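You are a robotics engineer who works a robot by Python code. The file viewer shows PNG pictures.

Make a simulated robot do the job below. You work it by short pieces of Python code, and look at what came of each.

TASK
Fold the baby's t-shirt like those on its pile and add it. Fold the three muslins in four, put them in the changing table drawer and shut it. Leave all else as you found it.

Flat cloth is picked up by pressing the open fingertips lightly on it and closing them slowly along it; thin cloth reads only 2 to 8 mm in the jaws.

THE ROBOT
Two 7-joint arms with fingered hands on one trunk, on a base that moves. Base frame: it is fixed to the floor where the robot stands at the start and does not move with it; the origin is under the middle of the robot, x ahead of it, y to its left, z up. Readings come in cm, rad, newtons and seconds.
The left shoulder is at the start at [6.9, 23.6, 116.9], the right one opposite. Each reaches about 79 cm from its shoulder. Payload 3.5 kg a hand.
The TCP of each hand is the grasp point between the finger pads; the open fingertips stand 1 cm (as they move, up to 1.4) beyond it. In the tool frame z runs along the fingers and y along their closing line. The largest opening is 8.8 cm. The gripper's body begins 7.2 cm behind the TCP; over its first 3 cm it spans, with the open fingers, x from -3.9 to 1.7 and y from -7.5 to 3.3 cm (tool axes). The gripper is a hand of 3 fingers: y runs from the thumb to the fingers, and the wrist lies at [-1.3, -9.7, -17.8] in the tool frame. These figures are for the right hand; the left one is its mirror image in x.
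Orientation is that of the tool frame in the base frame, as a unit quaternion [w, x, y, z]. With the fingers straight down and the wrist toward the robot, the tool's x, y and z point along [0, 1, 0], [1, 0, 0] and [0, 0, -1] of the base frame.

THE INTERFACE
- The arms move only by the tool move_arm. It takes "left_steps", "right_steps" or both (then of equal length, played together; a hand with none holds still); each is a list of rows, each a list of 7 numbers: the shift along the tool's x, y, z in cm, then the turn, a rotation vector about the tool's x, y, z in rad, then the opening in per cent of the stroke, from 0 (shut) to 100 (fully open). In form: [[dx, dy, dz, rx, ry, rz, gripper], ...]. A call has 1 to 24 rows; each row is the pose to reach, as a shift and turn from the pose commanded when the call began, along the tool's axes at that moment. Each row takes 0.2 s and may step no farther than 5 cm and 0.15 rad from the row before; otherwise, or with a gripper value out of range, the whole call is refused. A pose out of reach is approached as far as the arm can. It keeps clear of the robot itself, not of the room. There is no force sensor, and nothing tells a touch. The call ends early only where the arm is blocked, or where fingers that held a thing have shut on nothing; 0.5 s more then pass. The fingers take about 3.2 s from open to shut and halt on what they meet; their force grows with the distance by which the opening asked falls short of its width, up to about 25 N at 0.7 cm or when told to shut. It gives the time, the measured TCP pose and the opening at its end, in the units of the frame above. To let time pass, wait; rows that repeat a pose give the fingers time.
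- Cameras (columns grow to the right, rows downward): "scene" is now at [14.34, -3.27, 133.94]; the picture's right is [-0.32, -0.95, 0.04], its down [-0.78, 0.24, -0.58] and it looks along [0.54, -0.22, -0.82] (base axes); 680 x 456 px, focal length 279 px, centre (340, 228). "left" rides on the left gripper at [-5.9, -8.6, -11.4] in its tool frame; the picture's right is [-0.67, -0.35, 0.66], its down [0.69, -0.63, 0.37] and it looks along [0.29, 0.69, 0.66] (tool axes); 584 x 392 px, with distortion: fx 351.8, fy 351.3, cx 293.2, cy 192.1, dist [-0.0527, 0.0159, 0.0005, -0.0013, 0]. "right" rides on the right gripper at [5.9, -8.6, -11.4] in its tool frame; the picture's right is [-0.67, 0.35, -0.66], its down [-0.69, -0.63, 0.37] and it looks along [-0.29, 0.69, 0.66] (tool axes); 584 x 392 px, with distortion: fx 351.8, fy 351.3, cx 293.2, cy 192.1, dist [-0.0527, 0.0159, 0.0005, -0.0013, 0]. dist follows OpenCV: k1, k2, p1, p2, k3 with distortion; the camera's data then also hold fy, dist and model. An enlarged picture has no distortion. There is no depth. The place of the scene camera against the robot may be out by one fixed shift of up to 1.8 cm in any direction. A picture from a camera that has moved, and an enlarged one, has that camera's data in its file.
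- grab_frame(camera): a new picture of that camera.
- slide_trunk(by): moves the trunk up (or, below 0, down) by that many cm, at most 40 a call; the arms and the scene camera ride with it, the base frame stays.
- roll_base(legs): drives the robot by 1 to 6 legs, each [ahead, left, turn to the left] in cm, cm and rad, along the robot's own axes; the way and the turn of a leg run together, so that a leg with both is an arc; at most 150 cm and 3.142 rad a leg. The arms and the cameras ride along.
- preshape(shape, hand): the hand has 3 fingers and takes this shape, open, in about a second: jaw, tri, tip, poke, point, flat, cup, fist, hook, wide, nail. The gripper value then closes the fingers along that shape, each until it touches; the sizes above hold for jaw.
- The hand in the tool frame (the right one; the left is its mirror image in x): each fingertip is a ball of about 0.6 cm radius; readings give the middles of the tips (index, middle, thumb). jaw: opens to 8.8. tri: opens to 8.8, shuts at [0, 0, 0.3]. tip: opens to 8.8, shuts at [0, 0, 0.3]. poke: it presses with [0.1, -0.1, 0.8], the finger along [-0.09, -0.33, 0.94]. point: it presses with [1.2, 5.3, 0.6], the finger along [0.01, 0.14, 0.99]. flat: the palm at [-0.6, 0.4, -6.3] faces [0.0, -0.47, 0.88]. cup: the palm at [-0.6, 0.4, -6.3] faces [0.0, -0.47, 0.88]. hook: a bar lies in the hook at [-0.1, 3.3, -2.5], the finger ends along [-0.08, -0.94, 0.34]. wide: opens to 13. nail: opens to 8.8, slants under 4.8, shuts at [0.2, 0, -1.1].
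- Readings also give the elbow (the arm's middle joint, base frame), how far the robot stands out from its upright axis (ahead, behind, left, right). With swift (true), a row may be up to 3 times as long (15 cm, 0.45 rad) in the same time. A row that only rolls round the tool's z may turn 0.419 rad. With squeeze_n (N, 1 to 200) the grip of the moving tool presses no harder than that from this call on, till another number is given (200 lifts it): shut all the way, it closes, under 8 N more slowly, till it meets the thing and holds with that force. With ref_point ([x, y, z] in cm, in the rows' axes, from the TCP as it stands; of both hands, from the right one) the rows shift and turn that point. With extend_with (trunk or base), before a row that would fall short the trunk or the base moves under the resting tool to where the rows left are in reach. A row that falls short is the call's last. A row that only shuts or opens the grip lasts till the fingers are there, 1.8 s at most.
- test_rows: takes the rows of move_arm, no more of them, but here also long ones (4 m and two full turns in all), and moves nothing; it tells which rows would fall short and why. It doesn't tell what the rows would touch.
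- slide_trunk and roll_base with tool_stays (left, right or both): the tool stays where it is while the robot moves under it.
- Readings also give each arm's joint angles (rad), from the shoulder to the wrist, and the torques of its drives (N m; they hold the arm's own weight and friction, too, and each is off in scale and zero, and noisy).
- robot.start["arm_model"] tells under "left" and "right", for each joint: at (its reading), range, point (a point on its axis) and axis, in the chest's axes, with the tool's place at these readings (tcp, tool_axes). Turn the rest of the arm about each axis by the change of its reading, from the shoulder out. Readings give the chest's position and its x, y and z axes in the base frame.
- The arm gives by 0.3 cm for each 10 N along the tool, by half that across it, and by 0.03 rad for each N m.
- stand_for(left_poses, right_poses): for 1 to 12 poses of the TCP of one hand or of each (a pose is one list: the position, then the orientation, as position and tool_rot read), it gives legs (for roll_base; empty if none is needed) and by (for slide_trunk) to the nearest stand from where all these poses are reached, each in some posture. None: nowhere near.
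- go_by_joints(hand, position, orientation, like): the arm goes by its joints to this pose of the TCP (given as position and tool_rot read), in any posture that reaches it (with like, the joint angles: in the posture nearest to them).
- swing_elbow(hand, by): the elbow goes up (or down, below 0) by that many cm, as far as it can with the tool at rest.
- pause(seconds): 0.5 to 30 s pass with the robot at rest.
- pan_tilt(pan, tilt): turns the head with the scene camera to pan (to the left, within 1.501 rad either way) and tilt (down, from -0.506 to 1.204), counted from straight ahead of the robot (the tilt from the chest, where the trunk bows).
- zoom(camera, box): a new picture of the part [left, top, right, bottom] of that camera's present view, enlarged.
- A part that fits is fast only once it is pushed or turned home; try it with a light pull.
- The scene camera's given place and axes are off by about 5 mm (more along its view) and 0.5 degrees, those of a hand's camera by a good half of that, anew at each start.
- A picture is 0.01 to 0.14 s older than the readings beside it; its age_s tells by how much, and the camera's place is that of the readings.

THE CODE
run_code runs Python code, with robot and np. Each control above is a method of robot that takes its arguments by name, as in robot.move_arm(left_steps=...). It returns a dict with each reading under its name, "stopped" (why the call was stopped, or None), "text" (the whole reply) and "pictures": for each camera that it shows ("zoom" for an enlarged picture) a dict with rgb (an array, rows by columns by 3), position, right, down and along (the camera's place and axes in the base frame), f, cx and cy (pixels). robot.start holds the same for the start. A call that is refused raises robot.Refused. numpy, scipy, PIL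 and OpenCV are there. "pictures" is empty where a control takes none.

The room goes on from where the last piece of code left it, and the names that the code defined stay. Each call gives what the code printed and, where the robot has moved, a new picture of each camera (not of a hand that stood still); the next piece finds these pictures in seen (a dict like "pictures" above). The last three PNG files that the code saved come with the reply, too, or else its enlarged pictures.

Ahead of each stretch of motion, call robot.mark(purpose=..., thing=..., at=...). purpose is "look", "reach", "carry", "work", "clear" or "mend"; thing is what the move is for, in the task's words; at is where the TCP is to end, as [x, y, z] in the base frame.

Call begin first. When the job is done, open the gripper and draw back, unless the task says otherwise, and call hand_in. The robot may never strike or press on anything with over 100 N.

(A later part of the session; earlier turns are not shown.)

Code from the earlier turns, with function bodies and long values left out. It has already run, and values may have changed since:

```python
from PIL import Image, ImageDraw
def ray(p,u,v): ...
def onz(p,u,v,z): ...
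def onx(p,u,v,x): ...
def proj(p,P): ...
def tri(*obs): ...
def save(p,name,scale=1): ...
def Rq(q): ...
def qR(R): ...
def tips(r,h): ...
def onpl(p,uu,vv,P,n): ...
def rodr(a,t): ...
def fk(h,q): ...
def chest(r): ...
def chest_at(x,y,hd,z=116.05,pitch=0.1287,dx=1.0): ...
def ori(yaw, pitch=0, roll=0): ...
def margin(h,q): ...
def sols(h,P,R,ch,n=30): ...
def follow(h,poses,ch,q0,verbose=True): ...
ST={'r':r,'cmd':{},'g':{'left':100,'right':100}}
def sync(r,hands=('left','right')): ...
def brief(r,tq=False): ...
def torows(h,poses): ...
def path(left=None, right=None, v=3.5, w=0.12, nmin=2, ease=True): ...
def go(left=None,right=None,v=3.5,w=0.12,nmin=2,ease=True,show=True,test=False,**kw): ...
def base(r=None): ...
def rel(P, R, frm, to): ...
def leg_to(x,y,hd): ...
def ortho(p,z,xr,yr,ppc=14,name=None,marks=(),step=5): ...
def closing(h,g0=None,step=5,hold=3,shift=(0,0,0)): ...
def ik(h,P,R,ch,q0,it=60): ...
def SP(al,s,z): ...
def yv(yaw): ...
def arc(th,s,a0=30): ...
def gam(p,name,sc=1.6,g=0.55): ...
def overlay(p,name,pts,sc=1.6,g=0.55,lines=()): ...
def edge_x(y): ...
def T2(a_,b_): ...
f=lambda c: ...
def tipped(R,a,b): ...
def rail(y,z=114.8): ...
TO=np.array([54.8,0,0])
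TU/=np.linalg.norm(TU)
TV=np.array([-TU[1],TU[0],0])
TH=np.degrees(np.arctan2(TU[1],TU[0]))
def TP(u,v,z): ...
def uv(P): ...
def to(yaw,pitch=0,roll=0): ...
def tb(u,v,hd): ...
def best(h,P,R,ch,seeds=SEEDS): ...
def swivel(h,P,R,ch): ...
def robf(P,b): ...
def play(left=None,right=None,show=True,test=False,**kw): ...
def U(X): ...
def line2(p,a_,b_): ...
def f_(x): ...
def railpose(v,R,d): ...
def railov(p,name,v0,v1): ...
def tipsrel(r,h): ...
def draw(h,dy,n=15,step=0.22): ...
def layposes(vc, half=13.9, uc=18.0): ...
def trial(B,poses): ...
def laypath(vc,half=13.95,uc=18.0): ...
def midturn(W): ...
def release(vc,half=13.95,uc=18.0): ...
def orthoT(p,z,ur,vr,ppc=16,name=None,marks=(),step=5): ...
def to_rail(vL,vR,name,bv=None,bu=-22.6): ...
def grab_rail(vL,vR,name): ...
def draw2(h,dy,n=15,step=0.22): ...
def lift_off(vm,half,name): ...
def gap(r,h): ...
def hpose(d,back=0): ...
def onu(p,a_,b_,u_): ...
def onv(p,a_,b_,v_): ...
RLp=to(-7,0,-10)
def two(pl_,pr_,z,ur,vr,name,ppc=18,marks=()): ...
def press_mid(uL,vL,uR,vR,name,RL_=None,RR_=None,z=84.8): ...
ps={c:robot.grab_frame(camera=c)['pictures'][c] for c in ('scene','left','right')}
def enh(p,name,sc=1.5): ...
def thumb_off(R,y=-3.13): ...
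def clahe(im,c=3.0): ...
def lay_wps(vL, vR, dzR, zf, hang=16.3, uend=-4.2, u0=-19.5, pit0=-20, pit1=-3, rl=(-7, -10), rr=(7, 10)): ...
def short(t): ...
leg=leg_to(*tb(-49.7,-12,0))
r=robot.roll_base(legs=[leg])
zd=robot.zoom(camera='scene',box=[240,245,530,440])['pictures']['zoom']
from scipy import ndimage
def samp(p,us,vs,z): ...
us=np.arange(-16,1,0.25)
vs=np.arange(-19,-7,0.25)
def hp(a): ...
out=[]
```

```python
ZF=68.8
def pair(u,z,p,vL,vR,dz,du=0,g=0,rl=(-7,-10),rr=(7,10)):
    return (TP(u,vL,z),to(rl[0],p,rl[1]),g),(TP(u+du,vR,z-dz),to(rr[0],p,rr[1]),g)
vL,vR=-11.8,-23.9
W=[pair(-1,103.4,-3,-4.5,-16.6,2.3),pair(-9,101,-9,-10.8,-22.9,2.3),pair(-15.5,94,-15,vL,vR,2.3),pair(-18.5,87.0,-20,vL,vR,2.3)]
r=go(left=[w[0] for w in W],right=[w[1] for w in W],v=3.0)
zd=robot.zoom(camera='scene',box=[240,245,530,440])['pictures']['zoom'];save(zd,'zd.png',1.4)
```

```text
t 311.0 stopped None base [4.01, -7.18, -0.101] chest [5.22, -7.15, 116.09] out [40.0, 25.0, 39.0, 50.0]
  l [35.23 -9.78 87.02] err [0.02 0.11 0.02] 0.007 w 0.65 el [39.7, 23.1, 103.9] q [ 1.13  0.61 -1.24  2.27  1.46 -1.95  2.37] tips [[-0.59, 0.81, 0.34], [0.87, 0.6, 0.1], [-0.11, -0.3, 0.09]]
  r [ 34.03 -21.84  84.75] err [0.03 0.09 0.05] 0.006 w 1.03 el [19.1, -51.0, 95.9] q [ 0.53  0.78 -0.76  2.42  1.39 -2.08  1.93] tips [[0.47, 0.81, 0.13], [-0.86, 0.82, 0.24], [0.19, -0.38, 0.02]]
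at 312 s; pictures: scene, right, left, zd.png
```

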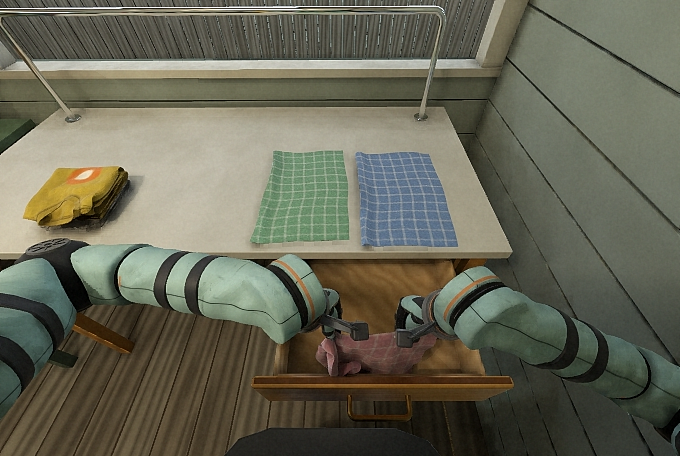

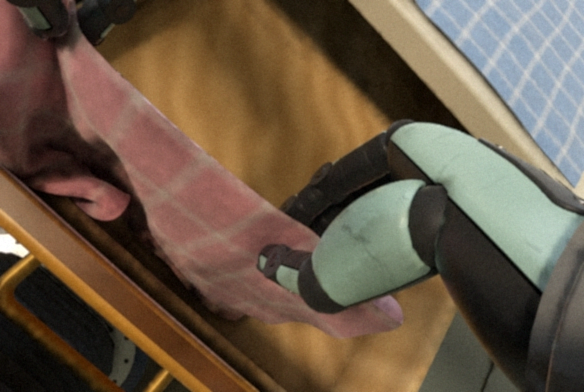

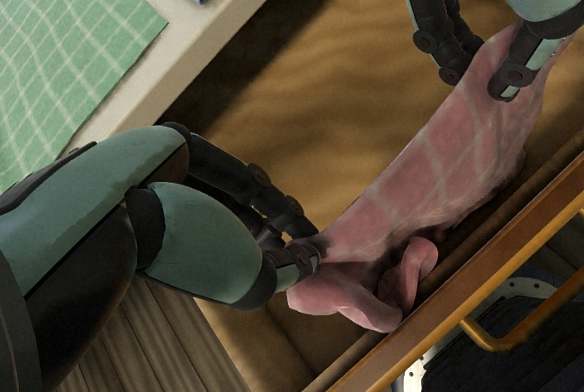

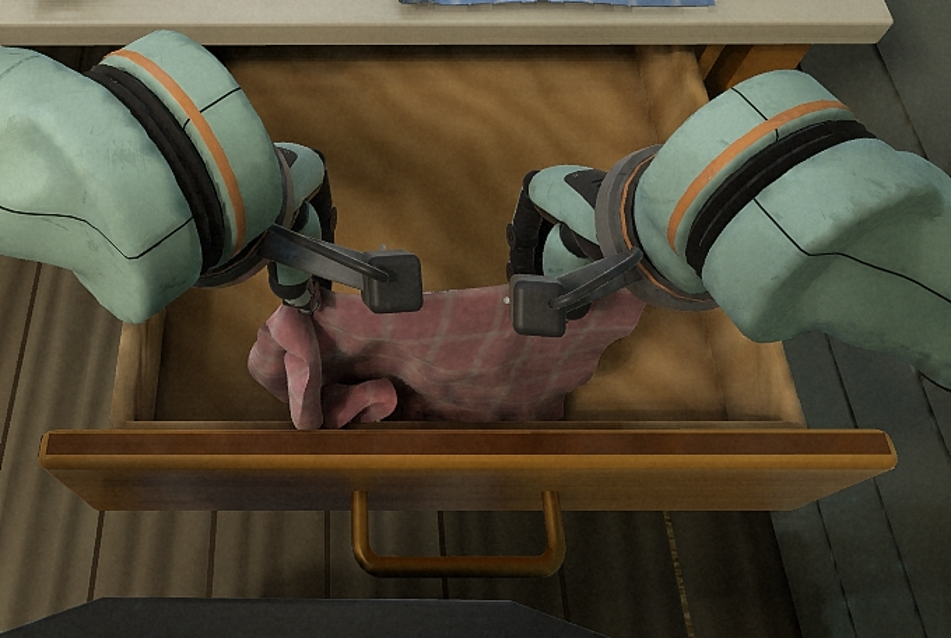

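```python
robot.mark(purpose='mend',thing='pink muslin',at=[float(x) for x in TP(-12,-24.1,90)])
W=[pair(-15.5,90.0,-17,vL,vR,1.5,rr=(7,9)),pair(-11.5,90.2,-12,vL,vR-0.25,0.0,rr=(7,6))]
r=go(left=[w[0] for w in W],right=[w[1] for w in W],v=2.2)
zd=robot.zoom(camera='scene',box=[270,245,490,400])['pictures']['zoom'];save(zd,'zd.png',1.4)
```

```text
t 313.3 stopped None base [4.01, -7.18, -0.101] chest [5.25, -7.14, 116.13] out [44.0, 25.0, 40.0, 49.0]
  l [ 42.28 -10.43  90.18] err [ 0.1   0.16 -0.02] 0.005 w 0.65 el [40.3, 23.5, 105.7] q [ 1.17  0.64 -1.14  2.17  1.41 -1.91  2.2 ] tips [[-0.59, 0.81, 0.34], [0.87, 0.6, 0.1], [-0.11, -0.3, 0.09]]
  r [ 41.01 -22.77  90.26] err [0.07 0.11 0.06] 0.006 w 1.03 el [24.4, -50.5, 99.5] q [ 0.74  0.79 -0.7   2.33  1.49 -2.15  1.92] tips [[0.47, 0.81, 0.13], [-0.86, 0.82, 0.24], [0.19, -0.38, 0.02]]
at 314 s; pictures: scene, right, left, zd.png
```

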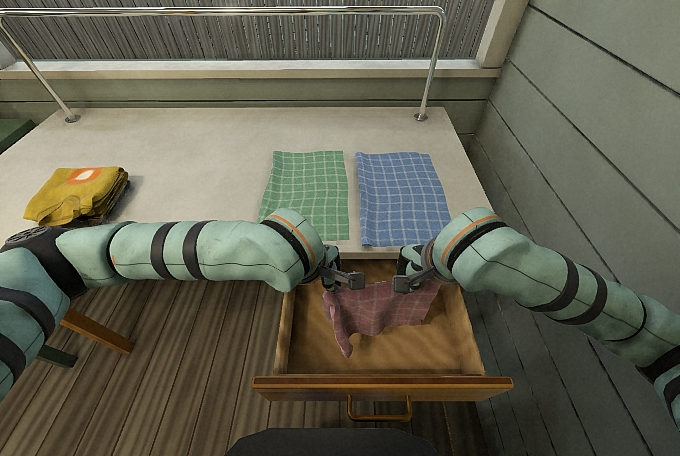

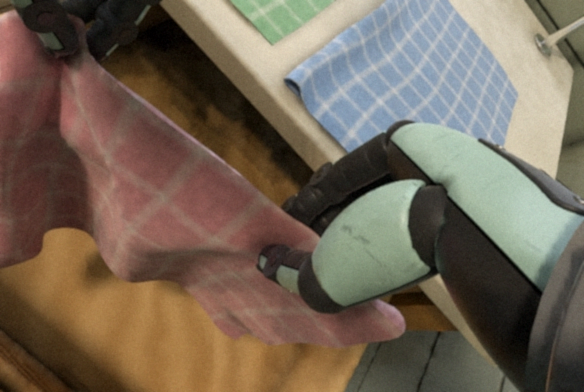

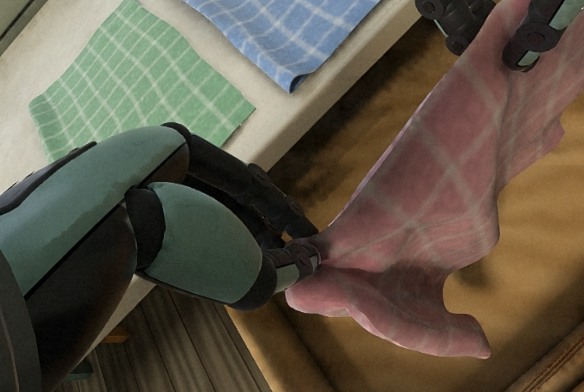

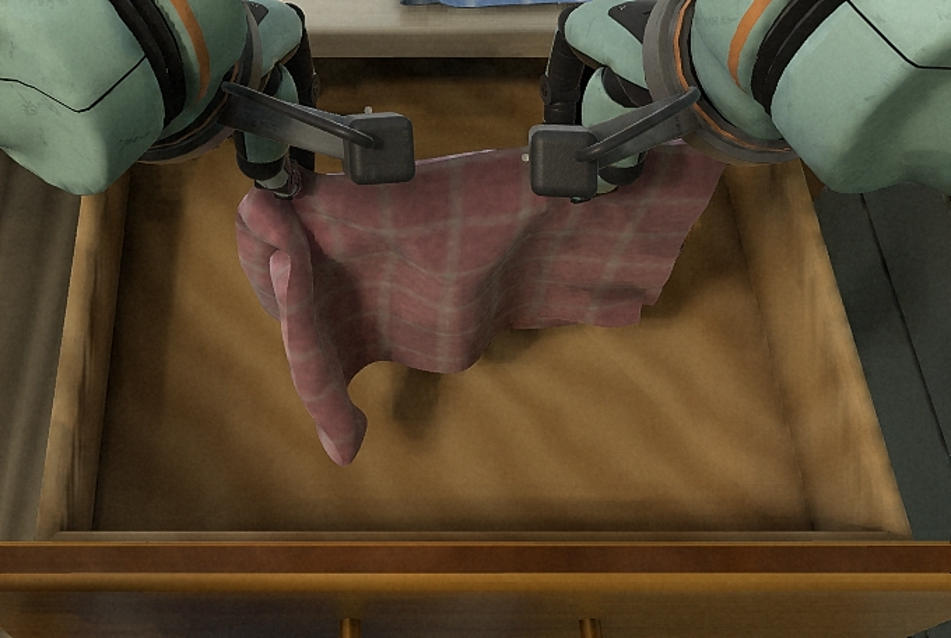

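```python
robot.mark(purpose='carry',thing='pink muslin',at=[float(x) for x in TP(-19.5,-25.6,84.2)])
W=[pair(-12.8,87.0,-15,-7.5,-19.7,1.6),pair(-15.5,86.3,-19,-8.3,-20.45,1.8),pair(-19.5,86.0,-24,-13.5,-25.65,1.8)]
r=go(left=[w[0] for w in W],right=[w[1] for w in W],v=1.8)
zd=robot.zoom(camera='scene',box=[270,275,490,430])['pictures']['zoom'];save(zd,'zd.png',1.4)
```

```text
t 317.7 stopped None base [4.01, -7.18, -0.101] chest [5.21, -7.18, 116.09] out [40.0, 25.0, 37.0, 51.0]
  l [ 34.12 -11.4   86.  ] err [ 0.07  0.08 -0.  ] 0.004 w 0.65 el [39.6, 21.2, 102.9] q [ 1.12  0.54 -1.25  2.2   1.5  -1.95  2.38] tips [[-0.59, 0.81, 0.34], [0.87, 0.6, 0.1], [-0.11, -0.3, 0.09]]
  r [ 32.86 -23.45  84.22] err [0.03 0.12 0.02] 0.005 w 1.03 el [17.9, -52.3, 96.6] q [ 0.5   0.83 -0.72  2.41  1.46 -2.05  1.89] tips [[0.47, 0.81, 0.13], [-0.86, 0.82, 0.24], [0.19, -0.38, 0.02]]
at 319 s; pictures: scene, right, left, zd.png
```

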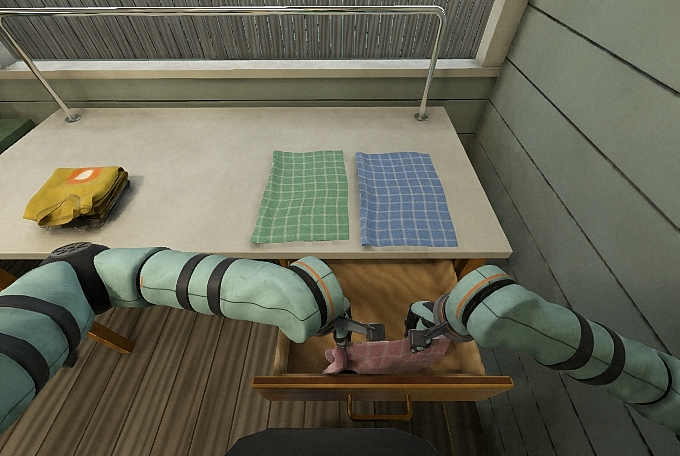

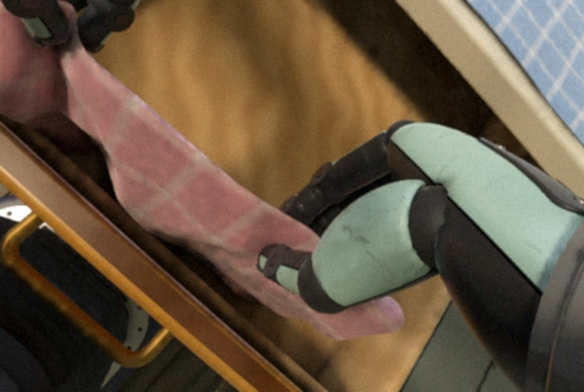

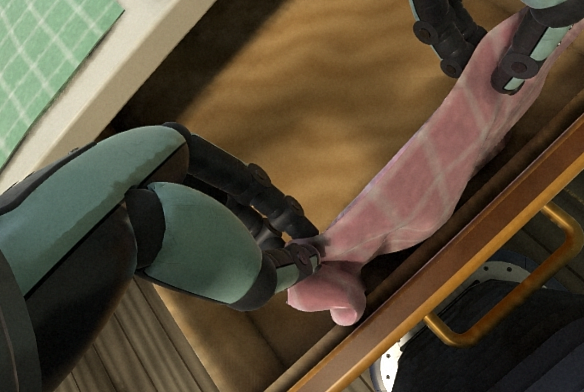

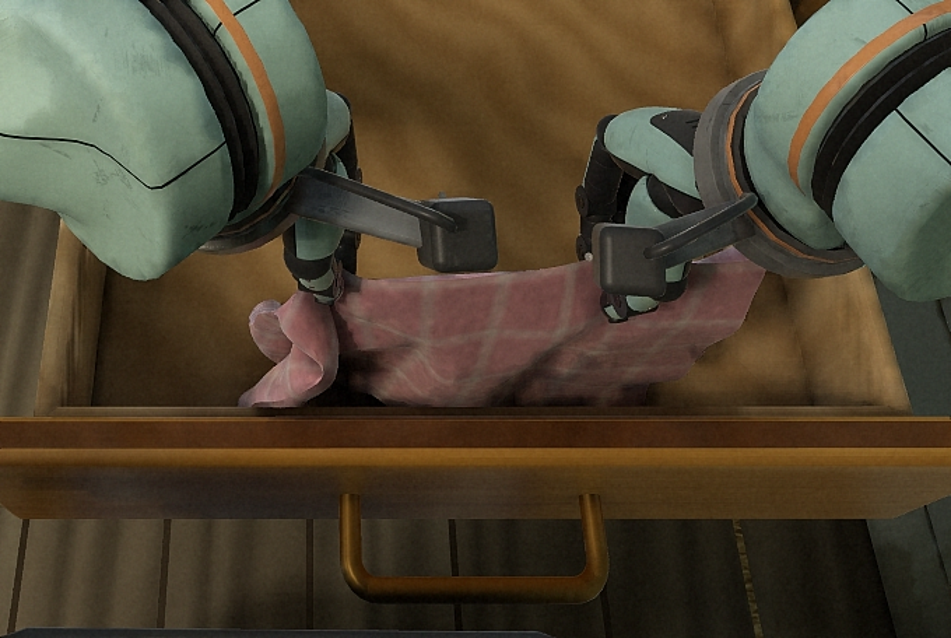

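```python
robot.mark(purpose='carry',thing='pink muslin',at=[float(x) for x in TP(-5.9,-25.5,71)])
W=[pair(-18.9,84.7,-23,-13.7,-25.85,1.8),pair(-13.5,80.0,-16,-13.9,-26.0,1.8),pair(-8.0,75.2,-8,-13.9,-25.9,1.5,du=-0.6),pair(-3.9,71.4,0,-13.9,-25.7,0.3,du=-2.0)]
r=go(left=[w[0] for w in W],right=[w[1] for w in W],v=2.0)
zd=robot.zoom(camera='scene',box=[270,245,490,400])['pictures']['zoom'];save(zd,'zd.png',1.4)
```

```text
t 321.8 stopped None base [4.01, -7.18, -0.101] chest [5.23, -7.16, 116.09] out [50.0, 25.0, 36.0, 47.0]
  l [ 49.55 -13.36  71.36] err [ 0.02  0.08 -0.04] 0.003 w 0.65 el [35.4, 20.3, 96.4] q [ 0.91  0.43 -1.33  1.58  0.57 -1.25  1.86] tips [[-0.59, 0.81, 0.34], [0.87, 0.6, 0.1], [-0.11, -0.3, 0.09]]
  r [ 46.35 -24.9   71.17] err [-0.01  0.08  0.07] 0.003 w 1.03 el [14.7, -47.9, 91.5] q [ 0.36  0.64 -0.74  1.85  0.56 -1.16  1.22] tips [[0.47, 0.81, 0.13], [-0.86, 0.82, 0.24], [0.19, -0.38, 0.02]]
at 322 s; pictures: scene, right, left, zd.png
```

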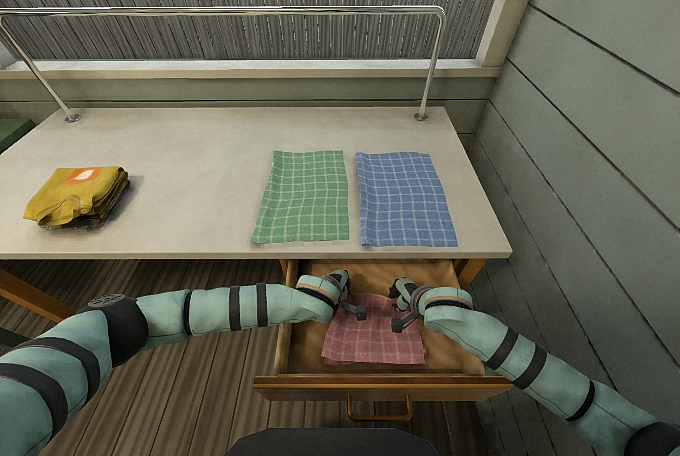

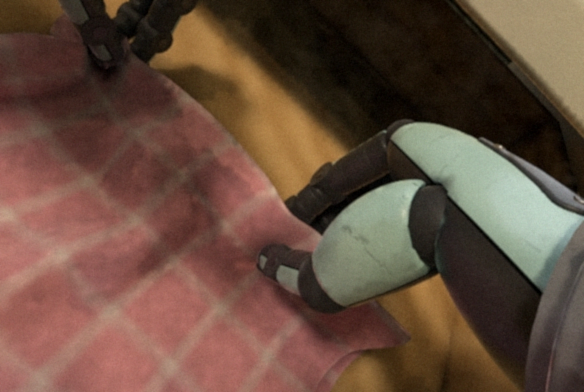

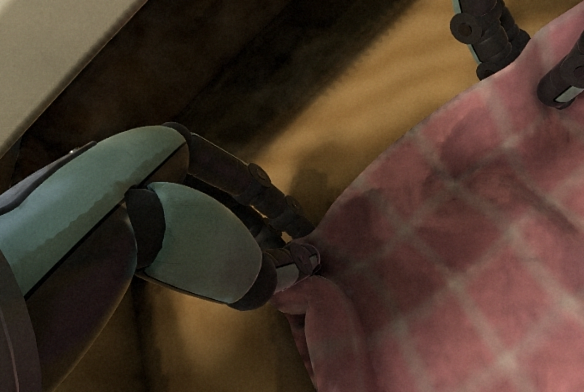

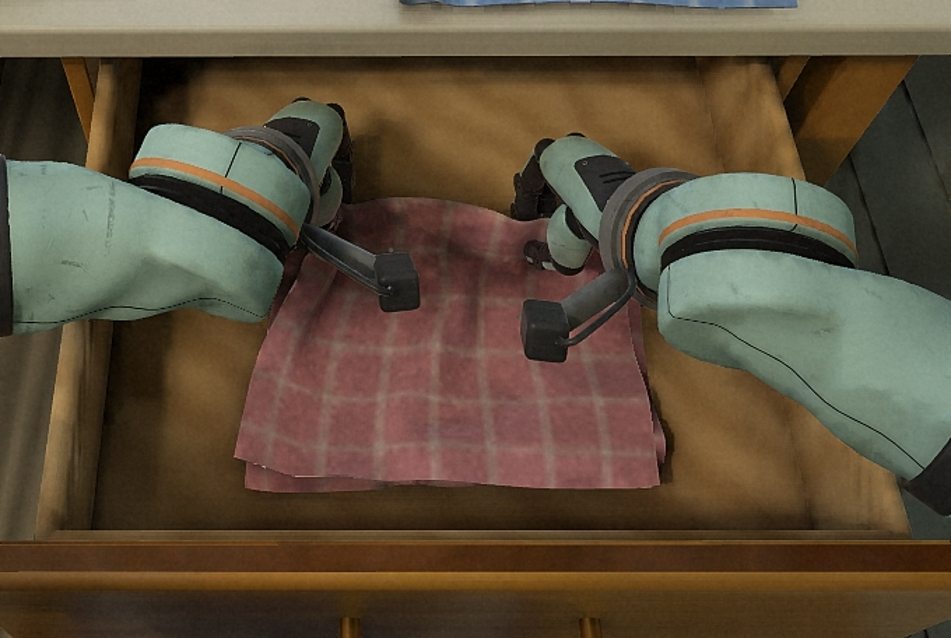

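```python
robot.mark(purpose='clear',thing='pink muslin',at=[float(x) for x in TP(-3.2,-25.7,71.6)])
r=go(left=[(TP(-3.2,-13.9,71.5),to(-7,5,-10),18),(TP(-2.4,-13.9,71.9),to(-7,11,-10),30)],right=[(TP(-4.9,-25.7,71.2),to(7,5,10),24),(TP(-3.2,-25.7,71.6),to(7,11,10),38)],v=1.0)
zd=robot.zoom(camera='scene',box=[270,245,490,400])['pictures']['zoom'];save(zd,'zd.png',1.4)
```

```text
t 323.4 stopped None base [4.01, -7.18, -0.101] chest [5.19, -7.15, 116.18] out [52.0, 25.0, 36.0, 47.0]
  l [ 51.07 -13.46  71.92] err [0.05 0.13 0.02] 0.003 w 2.51 el [34.3, 20.7, 95.5] q [ 0.86  0.43 -1.35  1.59  0.28 -1.22  1.96] tips [[-0.47, 1.94, 0.31], [0.86, 1.9, 0.31], [-0.05, -1.82, 0.26]]
  r [ 49.02 -25.11  71.59] err [-0.03  0.14 -0.01] 0.007 w 3.04 el [13.7, -47.2, 90.8] q [ 0.32  0.61 -0.72  1.8   0.3  -0.94  1.21] tips [[0.51, 2.24, 0.33], [-0.91, 2.26, 0.42], [0.01, -2.34, 0.3]]
at 324 s; pictures: scene, right, left, zd.png
```

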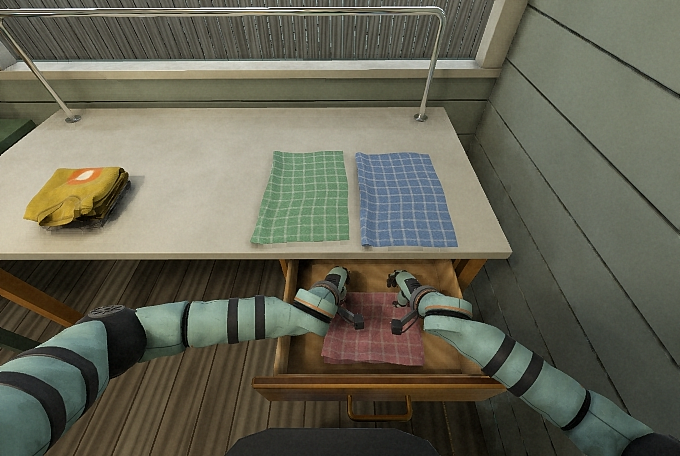

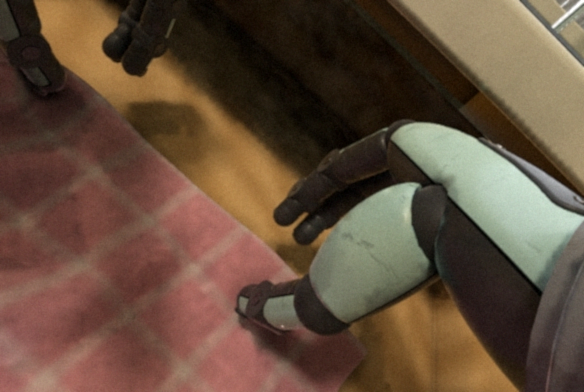

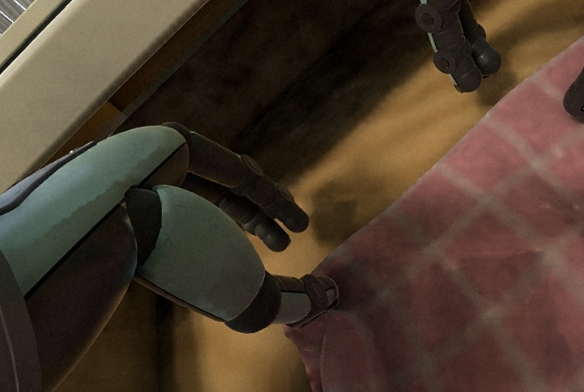

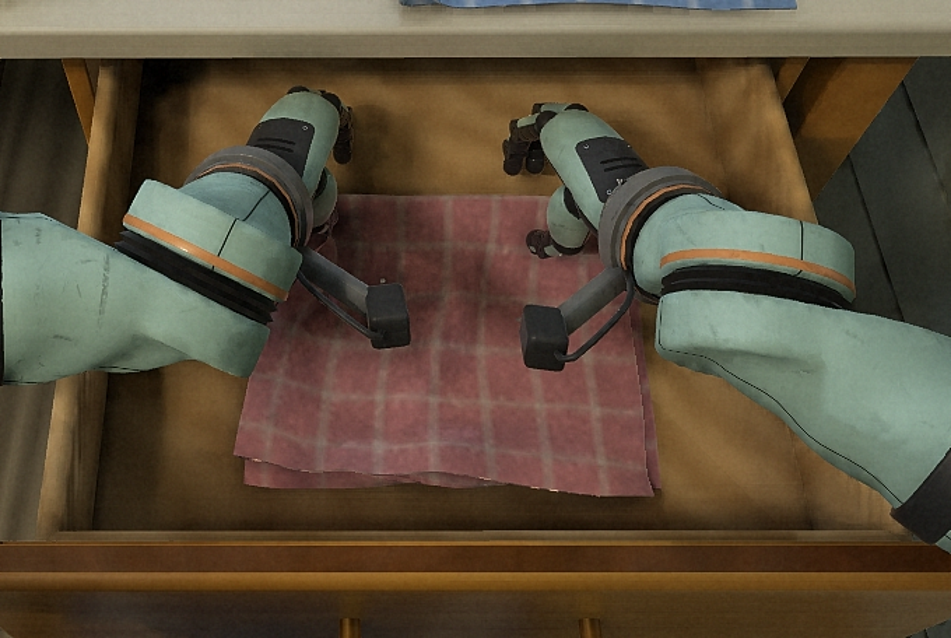

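```python
print(ST['r']['t'],ST['g'],[U(ST['cmd'][h][0]) for h in('left','right')])
zg=robot.zoom(camera='scene',box=[235,140,385,255])['pictures']['zoom']
zb=robot.zoom(camera='scene',box=[335,140,485,255])['pictures']['zoom']
clahe(orthoT(zg,84.4,(-1,41),(-18,11),ppc=22),2).save('og.png')
clahe(orthoT(zb,84.4,(-1,41),(-43,-14),ppc=22),2).save('ob.png')
```

```text
323.4 {'left': 30.0, 'right': 38.0} [array([ -2.4, -13.9,  71.9]), array([ -3.2, -25.7,  71.6])]
at 324 s; pictures: og.png, ob.png
```

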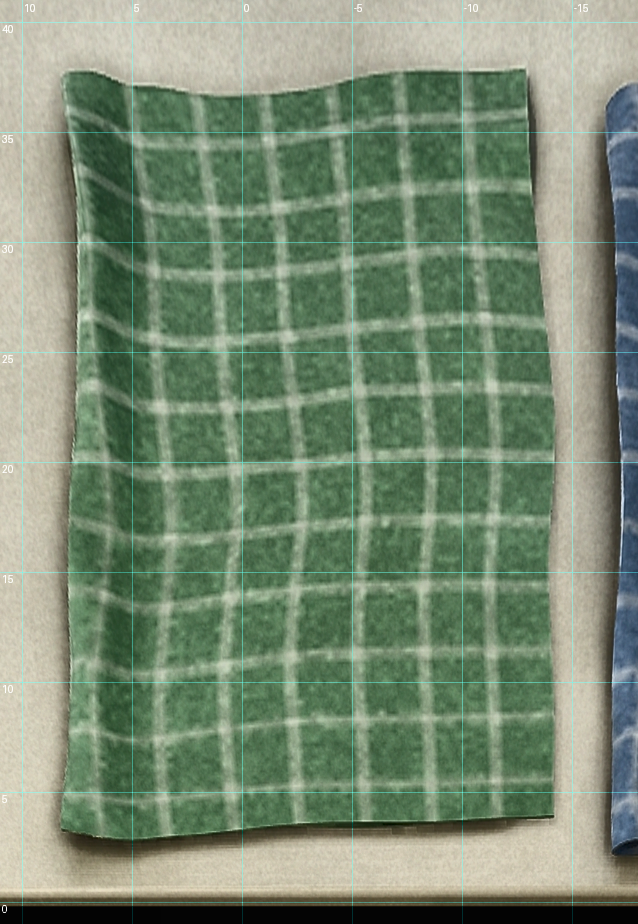

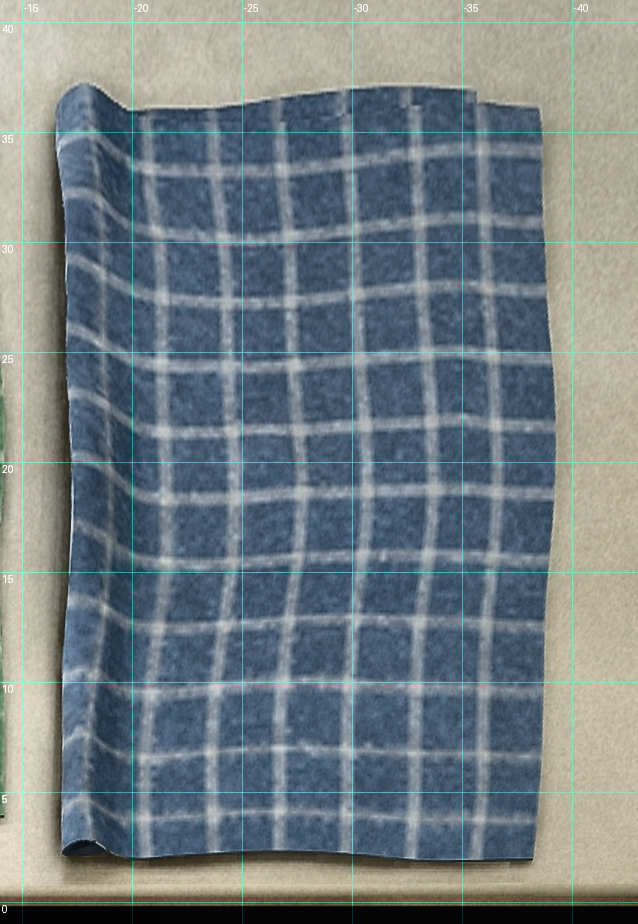

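```python
ze=robot.zoom(camera='scene',box=[290,222,400,258])['pictures']['zoom'];save(np.array(clahe(Image.fromarray(ze['rgb']),2)),'ze.png',1.6)
ze2=robot.zoom(camera='scene',box=[390,228,470,258])['pictures']['zoom'];save(np.array(clahe(Image.fromarray(ze2['rgb']),2)),'ze2.png',1.6)
def to_mid(uL,vL,uR,vR,RL_,RR_,g=75,z=84.8):
    Lc=uv(ST['cmd']['left'][0]);Rc=uv(ST['cmd']['right'][0])
    L=[(TP(Lc[0]-1.6,Lc[1],76),to(-7,10,-10),40),(TP(-6.5,Lc[1]+0.15*(vL-Lc[1]),86),to(-7,6,-10),55),(TP(2,Lc[1]+0.55*(vL-Lc[1]),92),RL_,g),(TP(uL-3,vL,91),RL_,g),(TP(uL,vL,87),RL_,g)]
    R=[(TP(Rc[0]-1.6,Rc[1],76),to(7,10,10),45),(TP(-6.5,Rc[1]+0.15*(vR-Rc[1]),86),to(7,6,10),55),(TP(2,Rc[1]+0.55*(vR-Rc[1]),92),RR_,g),(TP(uR-3,vR,91),RR_,g),(TP(uR,vR,87),RR_,g)]
    return L,R
for roll in (10,15,20):
    RR_=to(7,0,roll)
    L,R=to_mid(19.55,3.3,20.4,-8.2,RLp,RR_)
    L.append((TP(19.55,3.3,84.7),RLp,75));R.append((TP(20.4,-8.2,84.7),RR_,75))
    t=robot.test_rows(left_steps=torows('left',L),right_steps=torows('right',R))['text'];print(roll,short(t))
```

```text
10 right hand would fall short: row 5, 6 (row 5: the arm is stretched; short by 1.0 cm and 0.0 rad; the last pose is in reach with the trunk moved by -10.0 cm; with extend_with the robot looks for a place from which the rows are in r
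15 right hand would fall short: row 5, 6 (row 5: the arm is stretched; short by 0.6 cm and 0.0 rad; the last pose is in reach with the trunk moved by -10.0 cm; with extend_with the robot looks for a place from which the rows are in r
20 right hand would fall short: row 5, 6 (row 5: the arm is stretched; short by 0.3 cm and 0.0 rad; the last pose is in reach with the trunk moved by -10.0 cm; with extend_with the robot looks for a place from which the rows are in r
at 324 s; pictures: scene, ze.png, ze2.png
```

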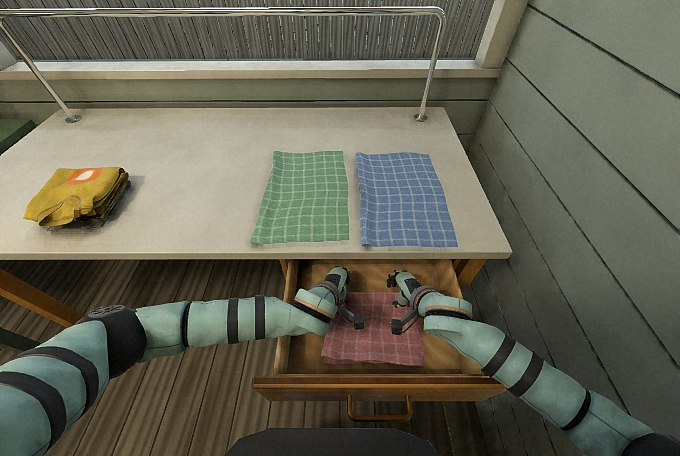

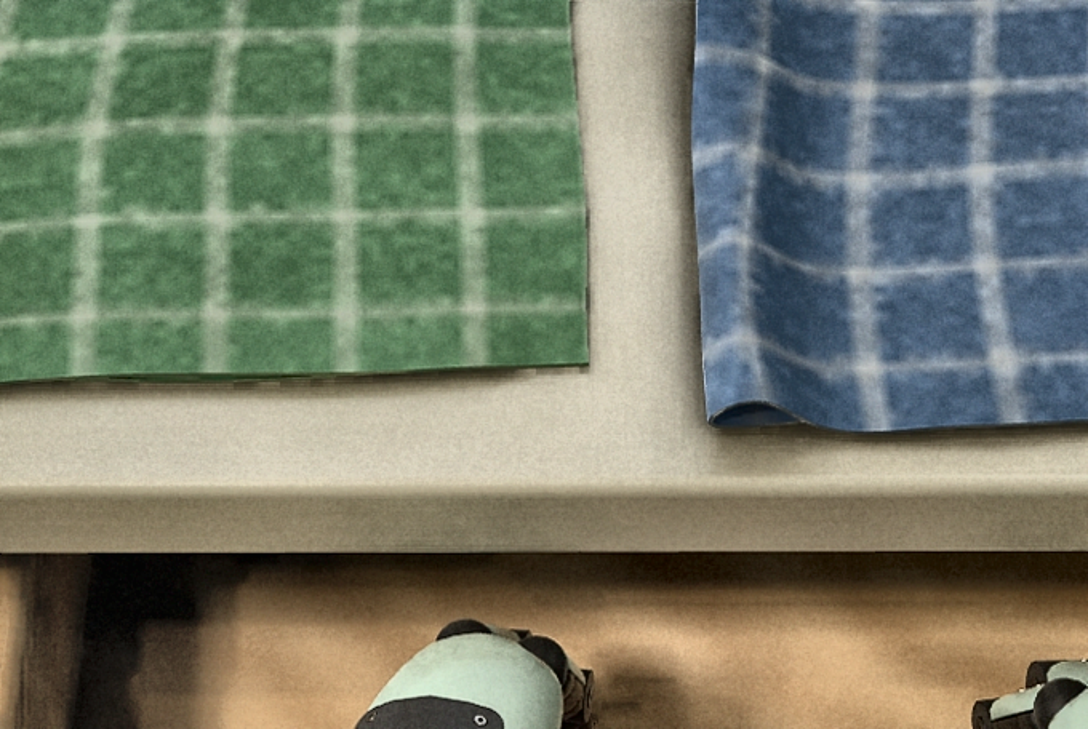

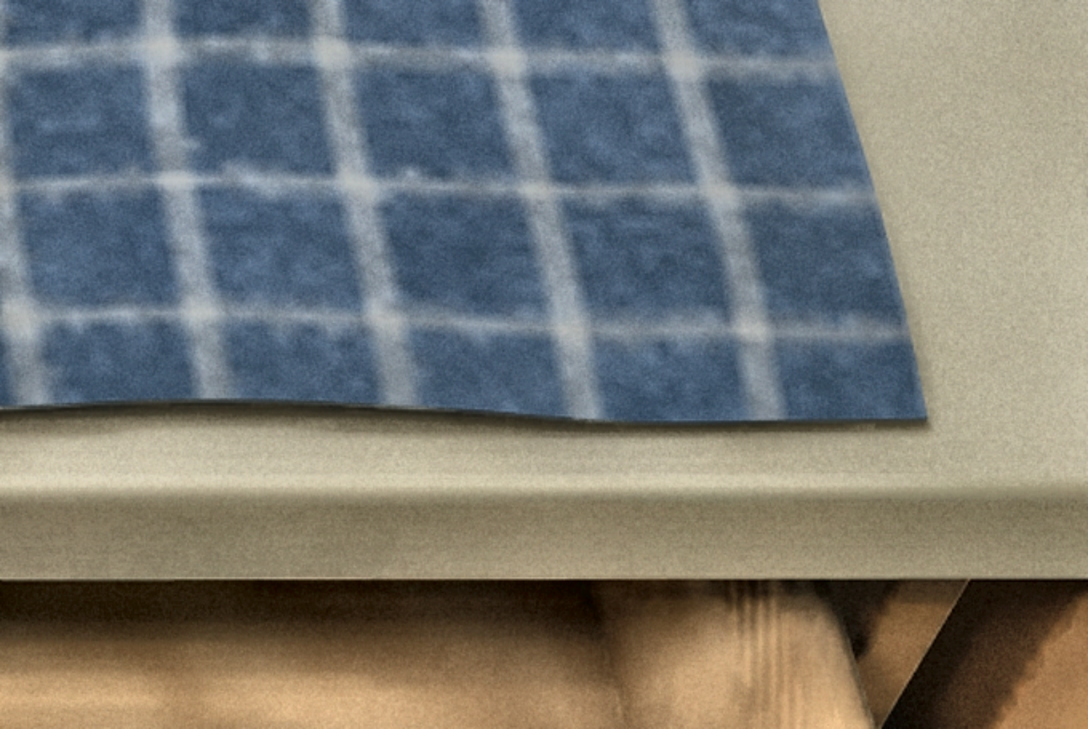

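```python
RRg=to(7,1.5,13);RLg=to(-7,1.5,-10)
def lay2(vL,vR,zf,hang=14.0):
    zt=zf+hang
    S=[(-6,101,-6),(-12,zt+3,-14),(-19.3,zt+0.8,-24),(-18.7,zt-0.6,-23),(-10,zf+6.5,-10),(-6,zf+2.3,0)]
    return [(TP(u,vL,z),to(-7,p,-10)) for u,z,p in S],[(TP(u,vR,z),to(7,p,10)) for u,z,p in S]
for bu,bv in[(-49.2,-7),(-49.2,-5),(-49.2,-3)]:
    B=tb(bu,bv,0)
    print(bu,bv,'green',short(trial(B,{'left':[(TP(12,3.3,92),RLg),(TP(19.55,3.3,90),RLg),(TP(19.55,3.3,84.3),RLg)],'right':[(TP(12,-8.2,92),RRg),(TP(21.0,-8.2,90),RRg),(TP(21.0,-8.2,84.3),RRg)]})))
    L,R=lay2(-15.3,-26.8,70)
    print('   lay',short(trial(B,{'left':L,'right':R})))
```

```text
-49.2 -7 green every row is in reach
   lay every row is in reach
-49.2 -5 green every row is in reach
   lay every row is in reach
-49.2 -3 green every row is in reach
   lay every row is in reach
at 324 s; pictures: scene
```

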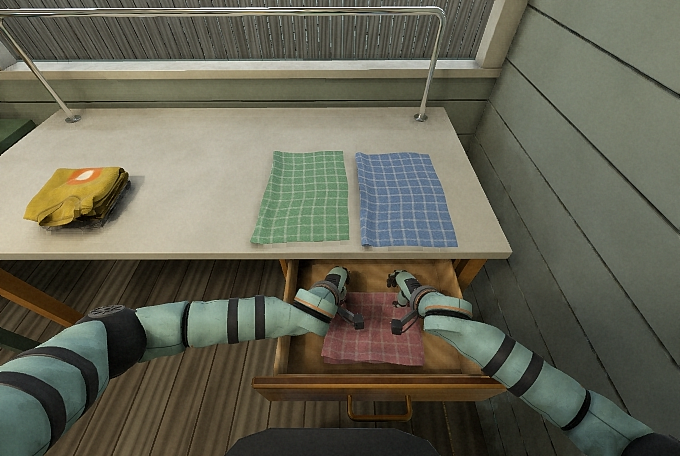

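```python
robot.mark(purpose='reach',thing='green muslin',at=[float(x) for x in TP(20.4,-8.2,84.8)])
L=[(TP(-4.6,-13.9,75.8),to(-7,10,-10),36),(TP(-7,-13.2,84),to(-7,7,-10),44),(TP(-4,-11,90),to(-7,4,-10),55),(TP(6,-6.5,92),RLg,68),(TP(17.0,-2.9,90.5),RLg,75)]
R=[(TP(-5.0,-25.7,75.6),to(7,10,10),40),(TP(-7,-24.9,84),to(7,7,10),46),(TP(-4,-22.6,90),to(7,4,11),55),(TP(6.5,-18,92),RRg,68),(TP(17.8,-14.4,90.5),RRg,75)]
r=go(left=L,right=R,v=3.6,show=False)
r=robot.roll_base(legs=[leg_to(*tb(-49.3,-6,0))]);sync(r);brief(r);print(U(np.r_[base()[:2],0]),np.degrees(base()[2])-TH)
zd=robot.zoom(camera='scene',box=[290,245,510,400])['pictures']['zoom'];save(zd,'zd.png',1.4)
```

```text
t 329.0 stopped None base [5.5, -1.19, -0.101] chest [6.64, -0.62, 116.1] out [74.0, 26.0, 40.0, 32.0]
  l [72.68  1.89 90.36] err [0. 0. 0.] 0.000 w 6.55 el [42.2, 27.6, 106.3] q [ 1.2   0.57 -0.85  1.21  1.17 -1.21  1.07] tips [[-0.5, 3.93, 0.39], [1.0, 3.8, 0.35], [-0.05, -3.93, 0.24]]
  r [72.36 -9.58 90.45] err [0. 0. 0.] 0.000 w 6.76 el [36.6, -28.2, 103.3] q [ 1.17  0.27 -0.55  1.03  0.94 -1.31  0.98] tips [[0.48, 3.89, 0.27], [-0.99, 3.79, 0.39], [0.06, -3.99, 0.3]]
[-48.93  -6.11   0.  ] -0.04777523273170914
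at 329 s; pictures: scene, right, left, zd.png
```

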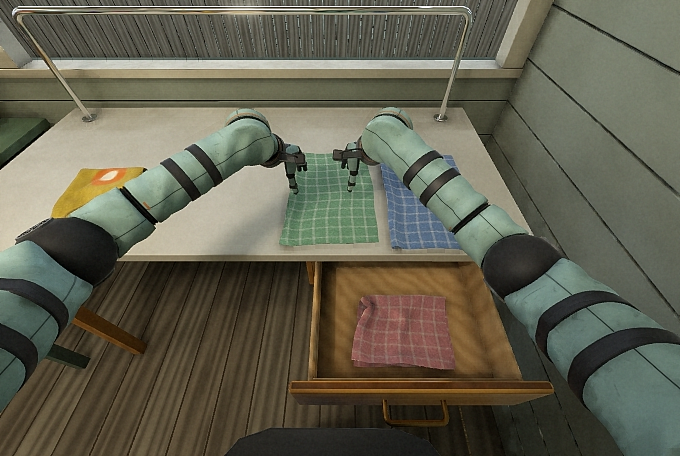

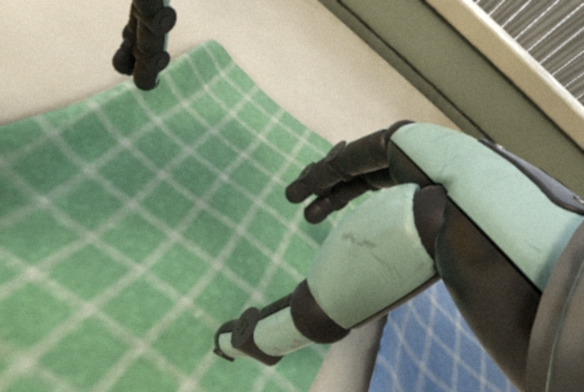

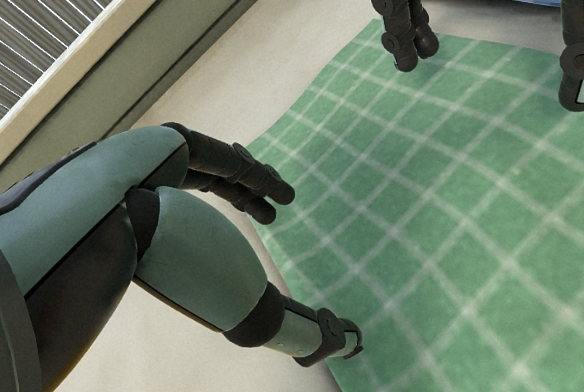

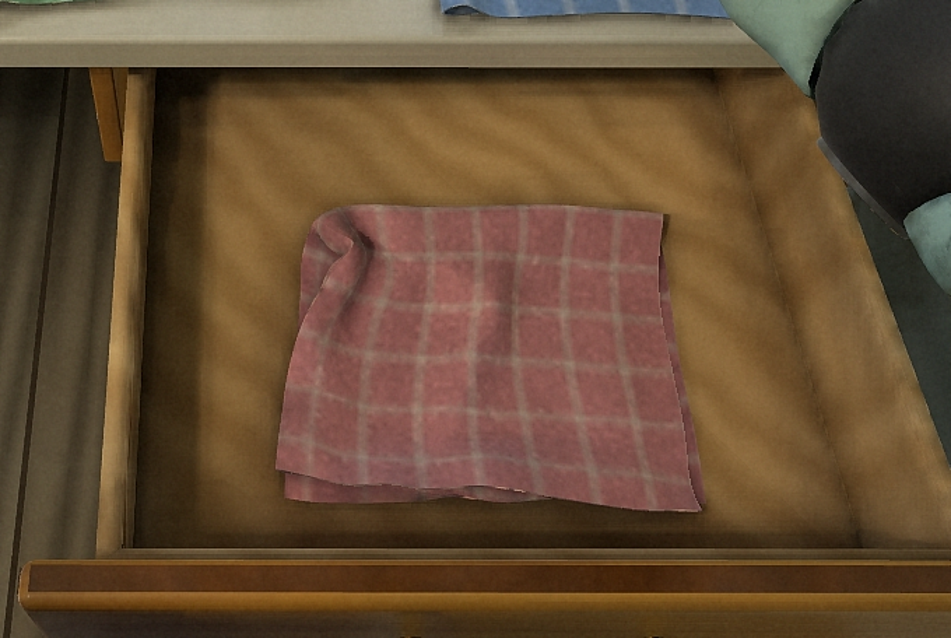

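```python
mk=[(19.55,3.3),(20.4,-8.2)]
two(seen['left'],seen['right'],84.4,(8,40),(-17,11),'o.png',ppc=20)
```

```text
at 329 s; pictures: o.png
```

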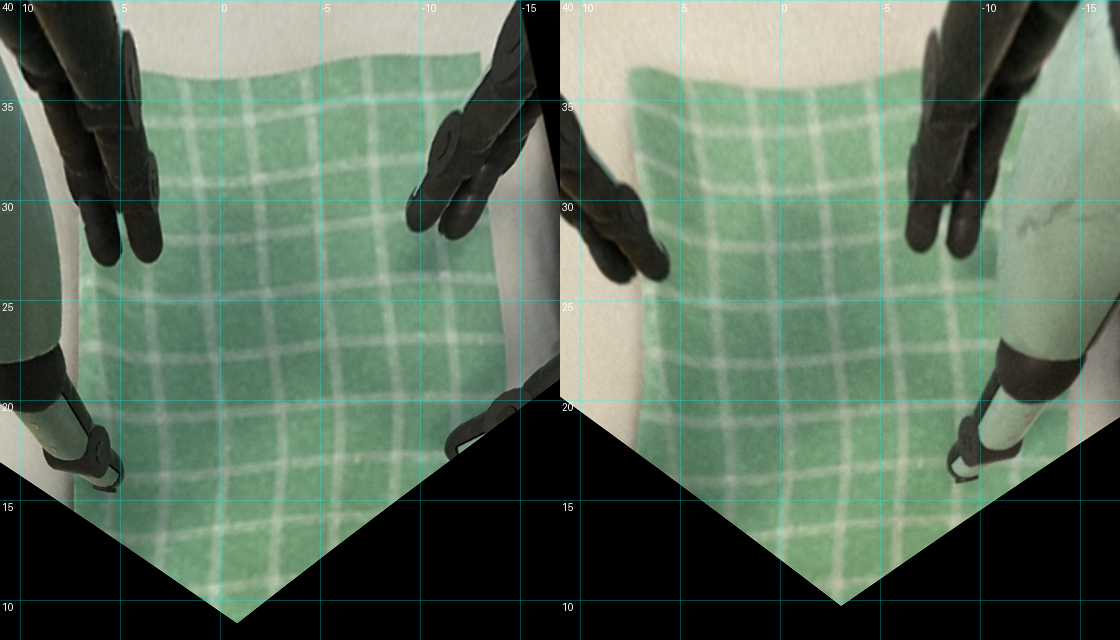

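```python
RLg=to(-2,1.3,-10);RRg=to(6,1.5,12)
r=go(left=[(TP(19.2,3.2,87.5),RLg,75),(TP(19.35,3.2,85.8),RLg,75),(TP(19.35,3.2,84.85),RLg,75)],right=[(TP(20.1,-8.6,87.5),RRg,75),(TP(20.3,-8.6,85.8),RRg,75),(TP(20.3,-8.6,84.85),RRg,75)],v=2.0,show=False)
brief(r,True);print([U(x) for x in tips(r,'left')],[U(x) for x in tips(r,'right')])
```

```text
t 330.4 stopped None base [5.5, -1.22, -0.101] chest [6.33, -0.95, 116.13] out [76.0, 26.0, 36.0, 30.0]
  l [74.23  0.99 85.19] err [-0.14 -0.26  0.34] 0.007 w 6.55 el [42.0, 24.3, 104.6] q [ 1.18  0.45 -0.89  0.99  1.02 -1.07  1.08] tips [[-0.5, 3.93, 0.39], [0.98, 3.85, 0.24], [0.03, -3.9, 0.35]]
    tq [13.17, 1.86, 2.12, 1.4, 0.11, -0.36, 0.13]
  r [ 74.05 -10.84  85.2 ] err [-0.09 -0.25  0.35] 0.008 w 6.76 el [36.8, -26.2, 103.5] q [ 1.19  0.21 -0.58  0.76  0.88 -1.06  0.83] tips [[0.48, 3.89, 0.27], [-0.88, 3.86, 0.29], [0.06, -3.99, 0.3]]
    tq [11.74, 2.07, 2.49, 1.14, 0.13, -0.51, -0.06]
[array([23.15,  2.24, 85.  ]), array([23.12,  3.73, 84.9 ]), array([15.35,  3.02, 84.73])] [array([24.06, -7.94, 85.16]), array([24.17, -9.26, 84.85]), array([16.27, -9.15, 84.79])]
at 330 s; pictures: scene, right, left
```

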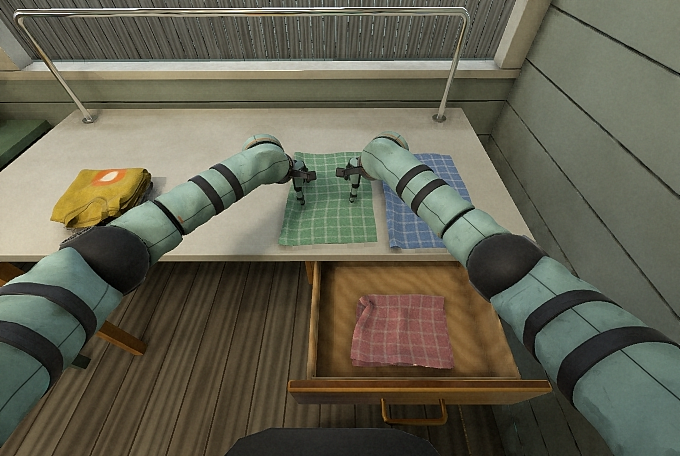

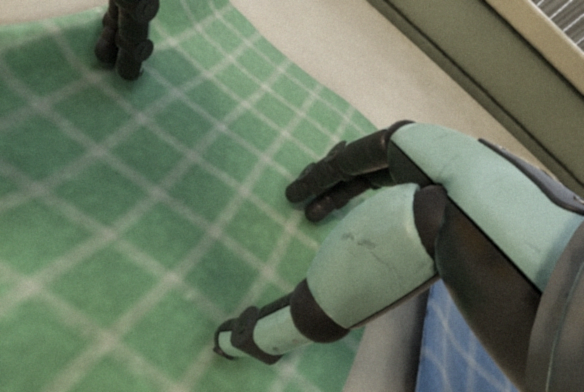

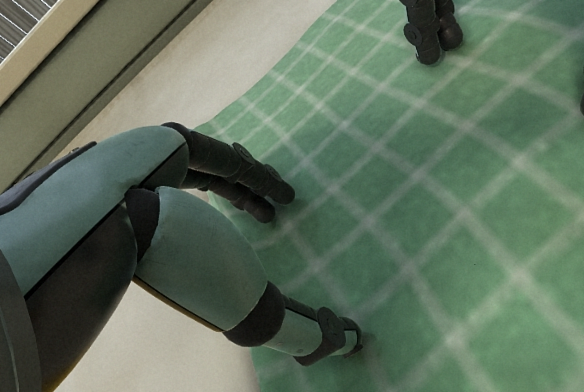

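```python
robot.mark(purpose='work',thing='green muslin',at=[float(x) for x in TP(19,-8.6,92)])
r=play(left=closing('left',hold=1),right=closing('right',hold=1),squeeze_n=15)
z0=robot.zoom(camera='scene',box=[255,135,405,260])['pictures']['zoom'];save(z0,'z0.png')
r=go(left=[(TP(19.2,3.2,87.5),RLg,0),(TP(18.3,3.2,92),RLg,0)],right=[(TP(20.1,-8.6,87.5),RRg,0),(TP(19,-8.6,92),RRg,0)],v=1.8)
z1=robot.zoom(camera='scene',box=[255,135,405,260])['pictures']['zoom'];save(z1,'z1.png')
```

```text
t 337.7 stopped None base [5.5, -1.22, -0.101] chest [6.4, -0.95, 116.11] out [74.0, 26.0, 36.0, 30.0]
  l [74.3   0.95 85.18] err [-0.07 -0.3   0.33] 0.005 w 0.99 el [42.0, 24.3, 104.6] q [ 1.19  0.45 -0.89  0.99  1.02 -1.07  1.08] tips [[-0.43, 0.98, 0.21], [0.95, 0.9, 0.2], [-0.23, -0.34, 0.02]]
  r [ 74.1  -10.82  85.11] err [-0.04 -0.23  0.26] 0.007 w 0.78 el [36.9, -26.2, 103.5] q [ 1.19  0.2  -0.58  0.76  0.88 -1.06  0.83] tips [[0.55, 0.84, 0.22], [-0.9, 0.72, 0.1], [0.18, -0.48, -0.03]]
t 340.2 stopped None base [5.5, -1.22, -0.101] chest [6.59, -0.96, 116.1] out [72.0, 26.0, 39.0, 32.0]
  l [73.25  1.16 92.09] err [-0.08 -0.19  0.09] 0.005 w 0.59 el [42.6, 26.5, 106.9] q [ 1.23  0.54 -0.83  1.2   1.13 -1.3   1.2 ] tips [[-0.36, 0.91, 0.23], [0.92, 0.74, 0.2], [-0.15, -0.29, 0.13]]
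  r [ 72.73 -10.65  92.05] err [-0.11 -0.19  0.05] 0.006 w 0.32 el [36.9, -28.3, 103.9] q [ 1.19  0.27 -0.52  1.04  0.95 -1.36  1.  ] tips [[0.31, 0.72, 0.31], [-0.87, 0.53, 0.3], [0.07, -0.53, 0.02]]
at 341 s; pictures: scene, right, left, z0.png, z1.png
```

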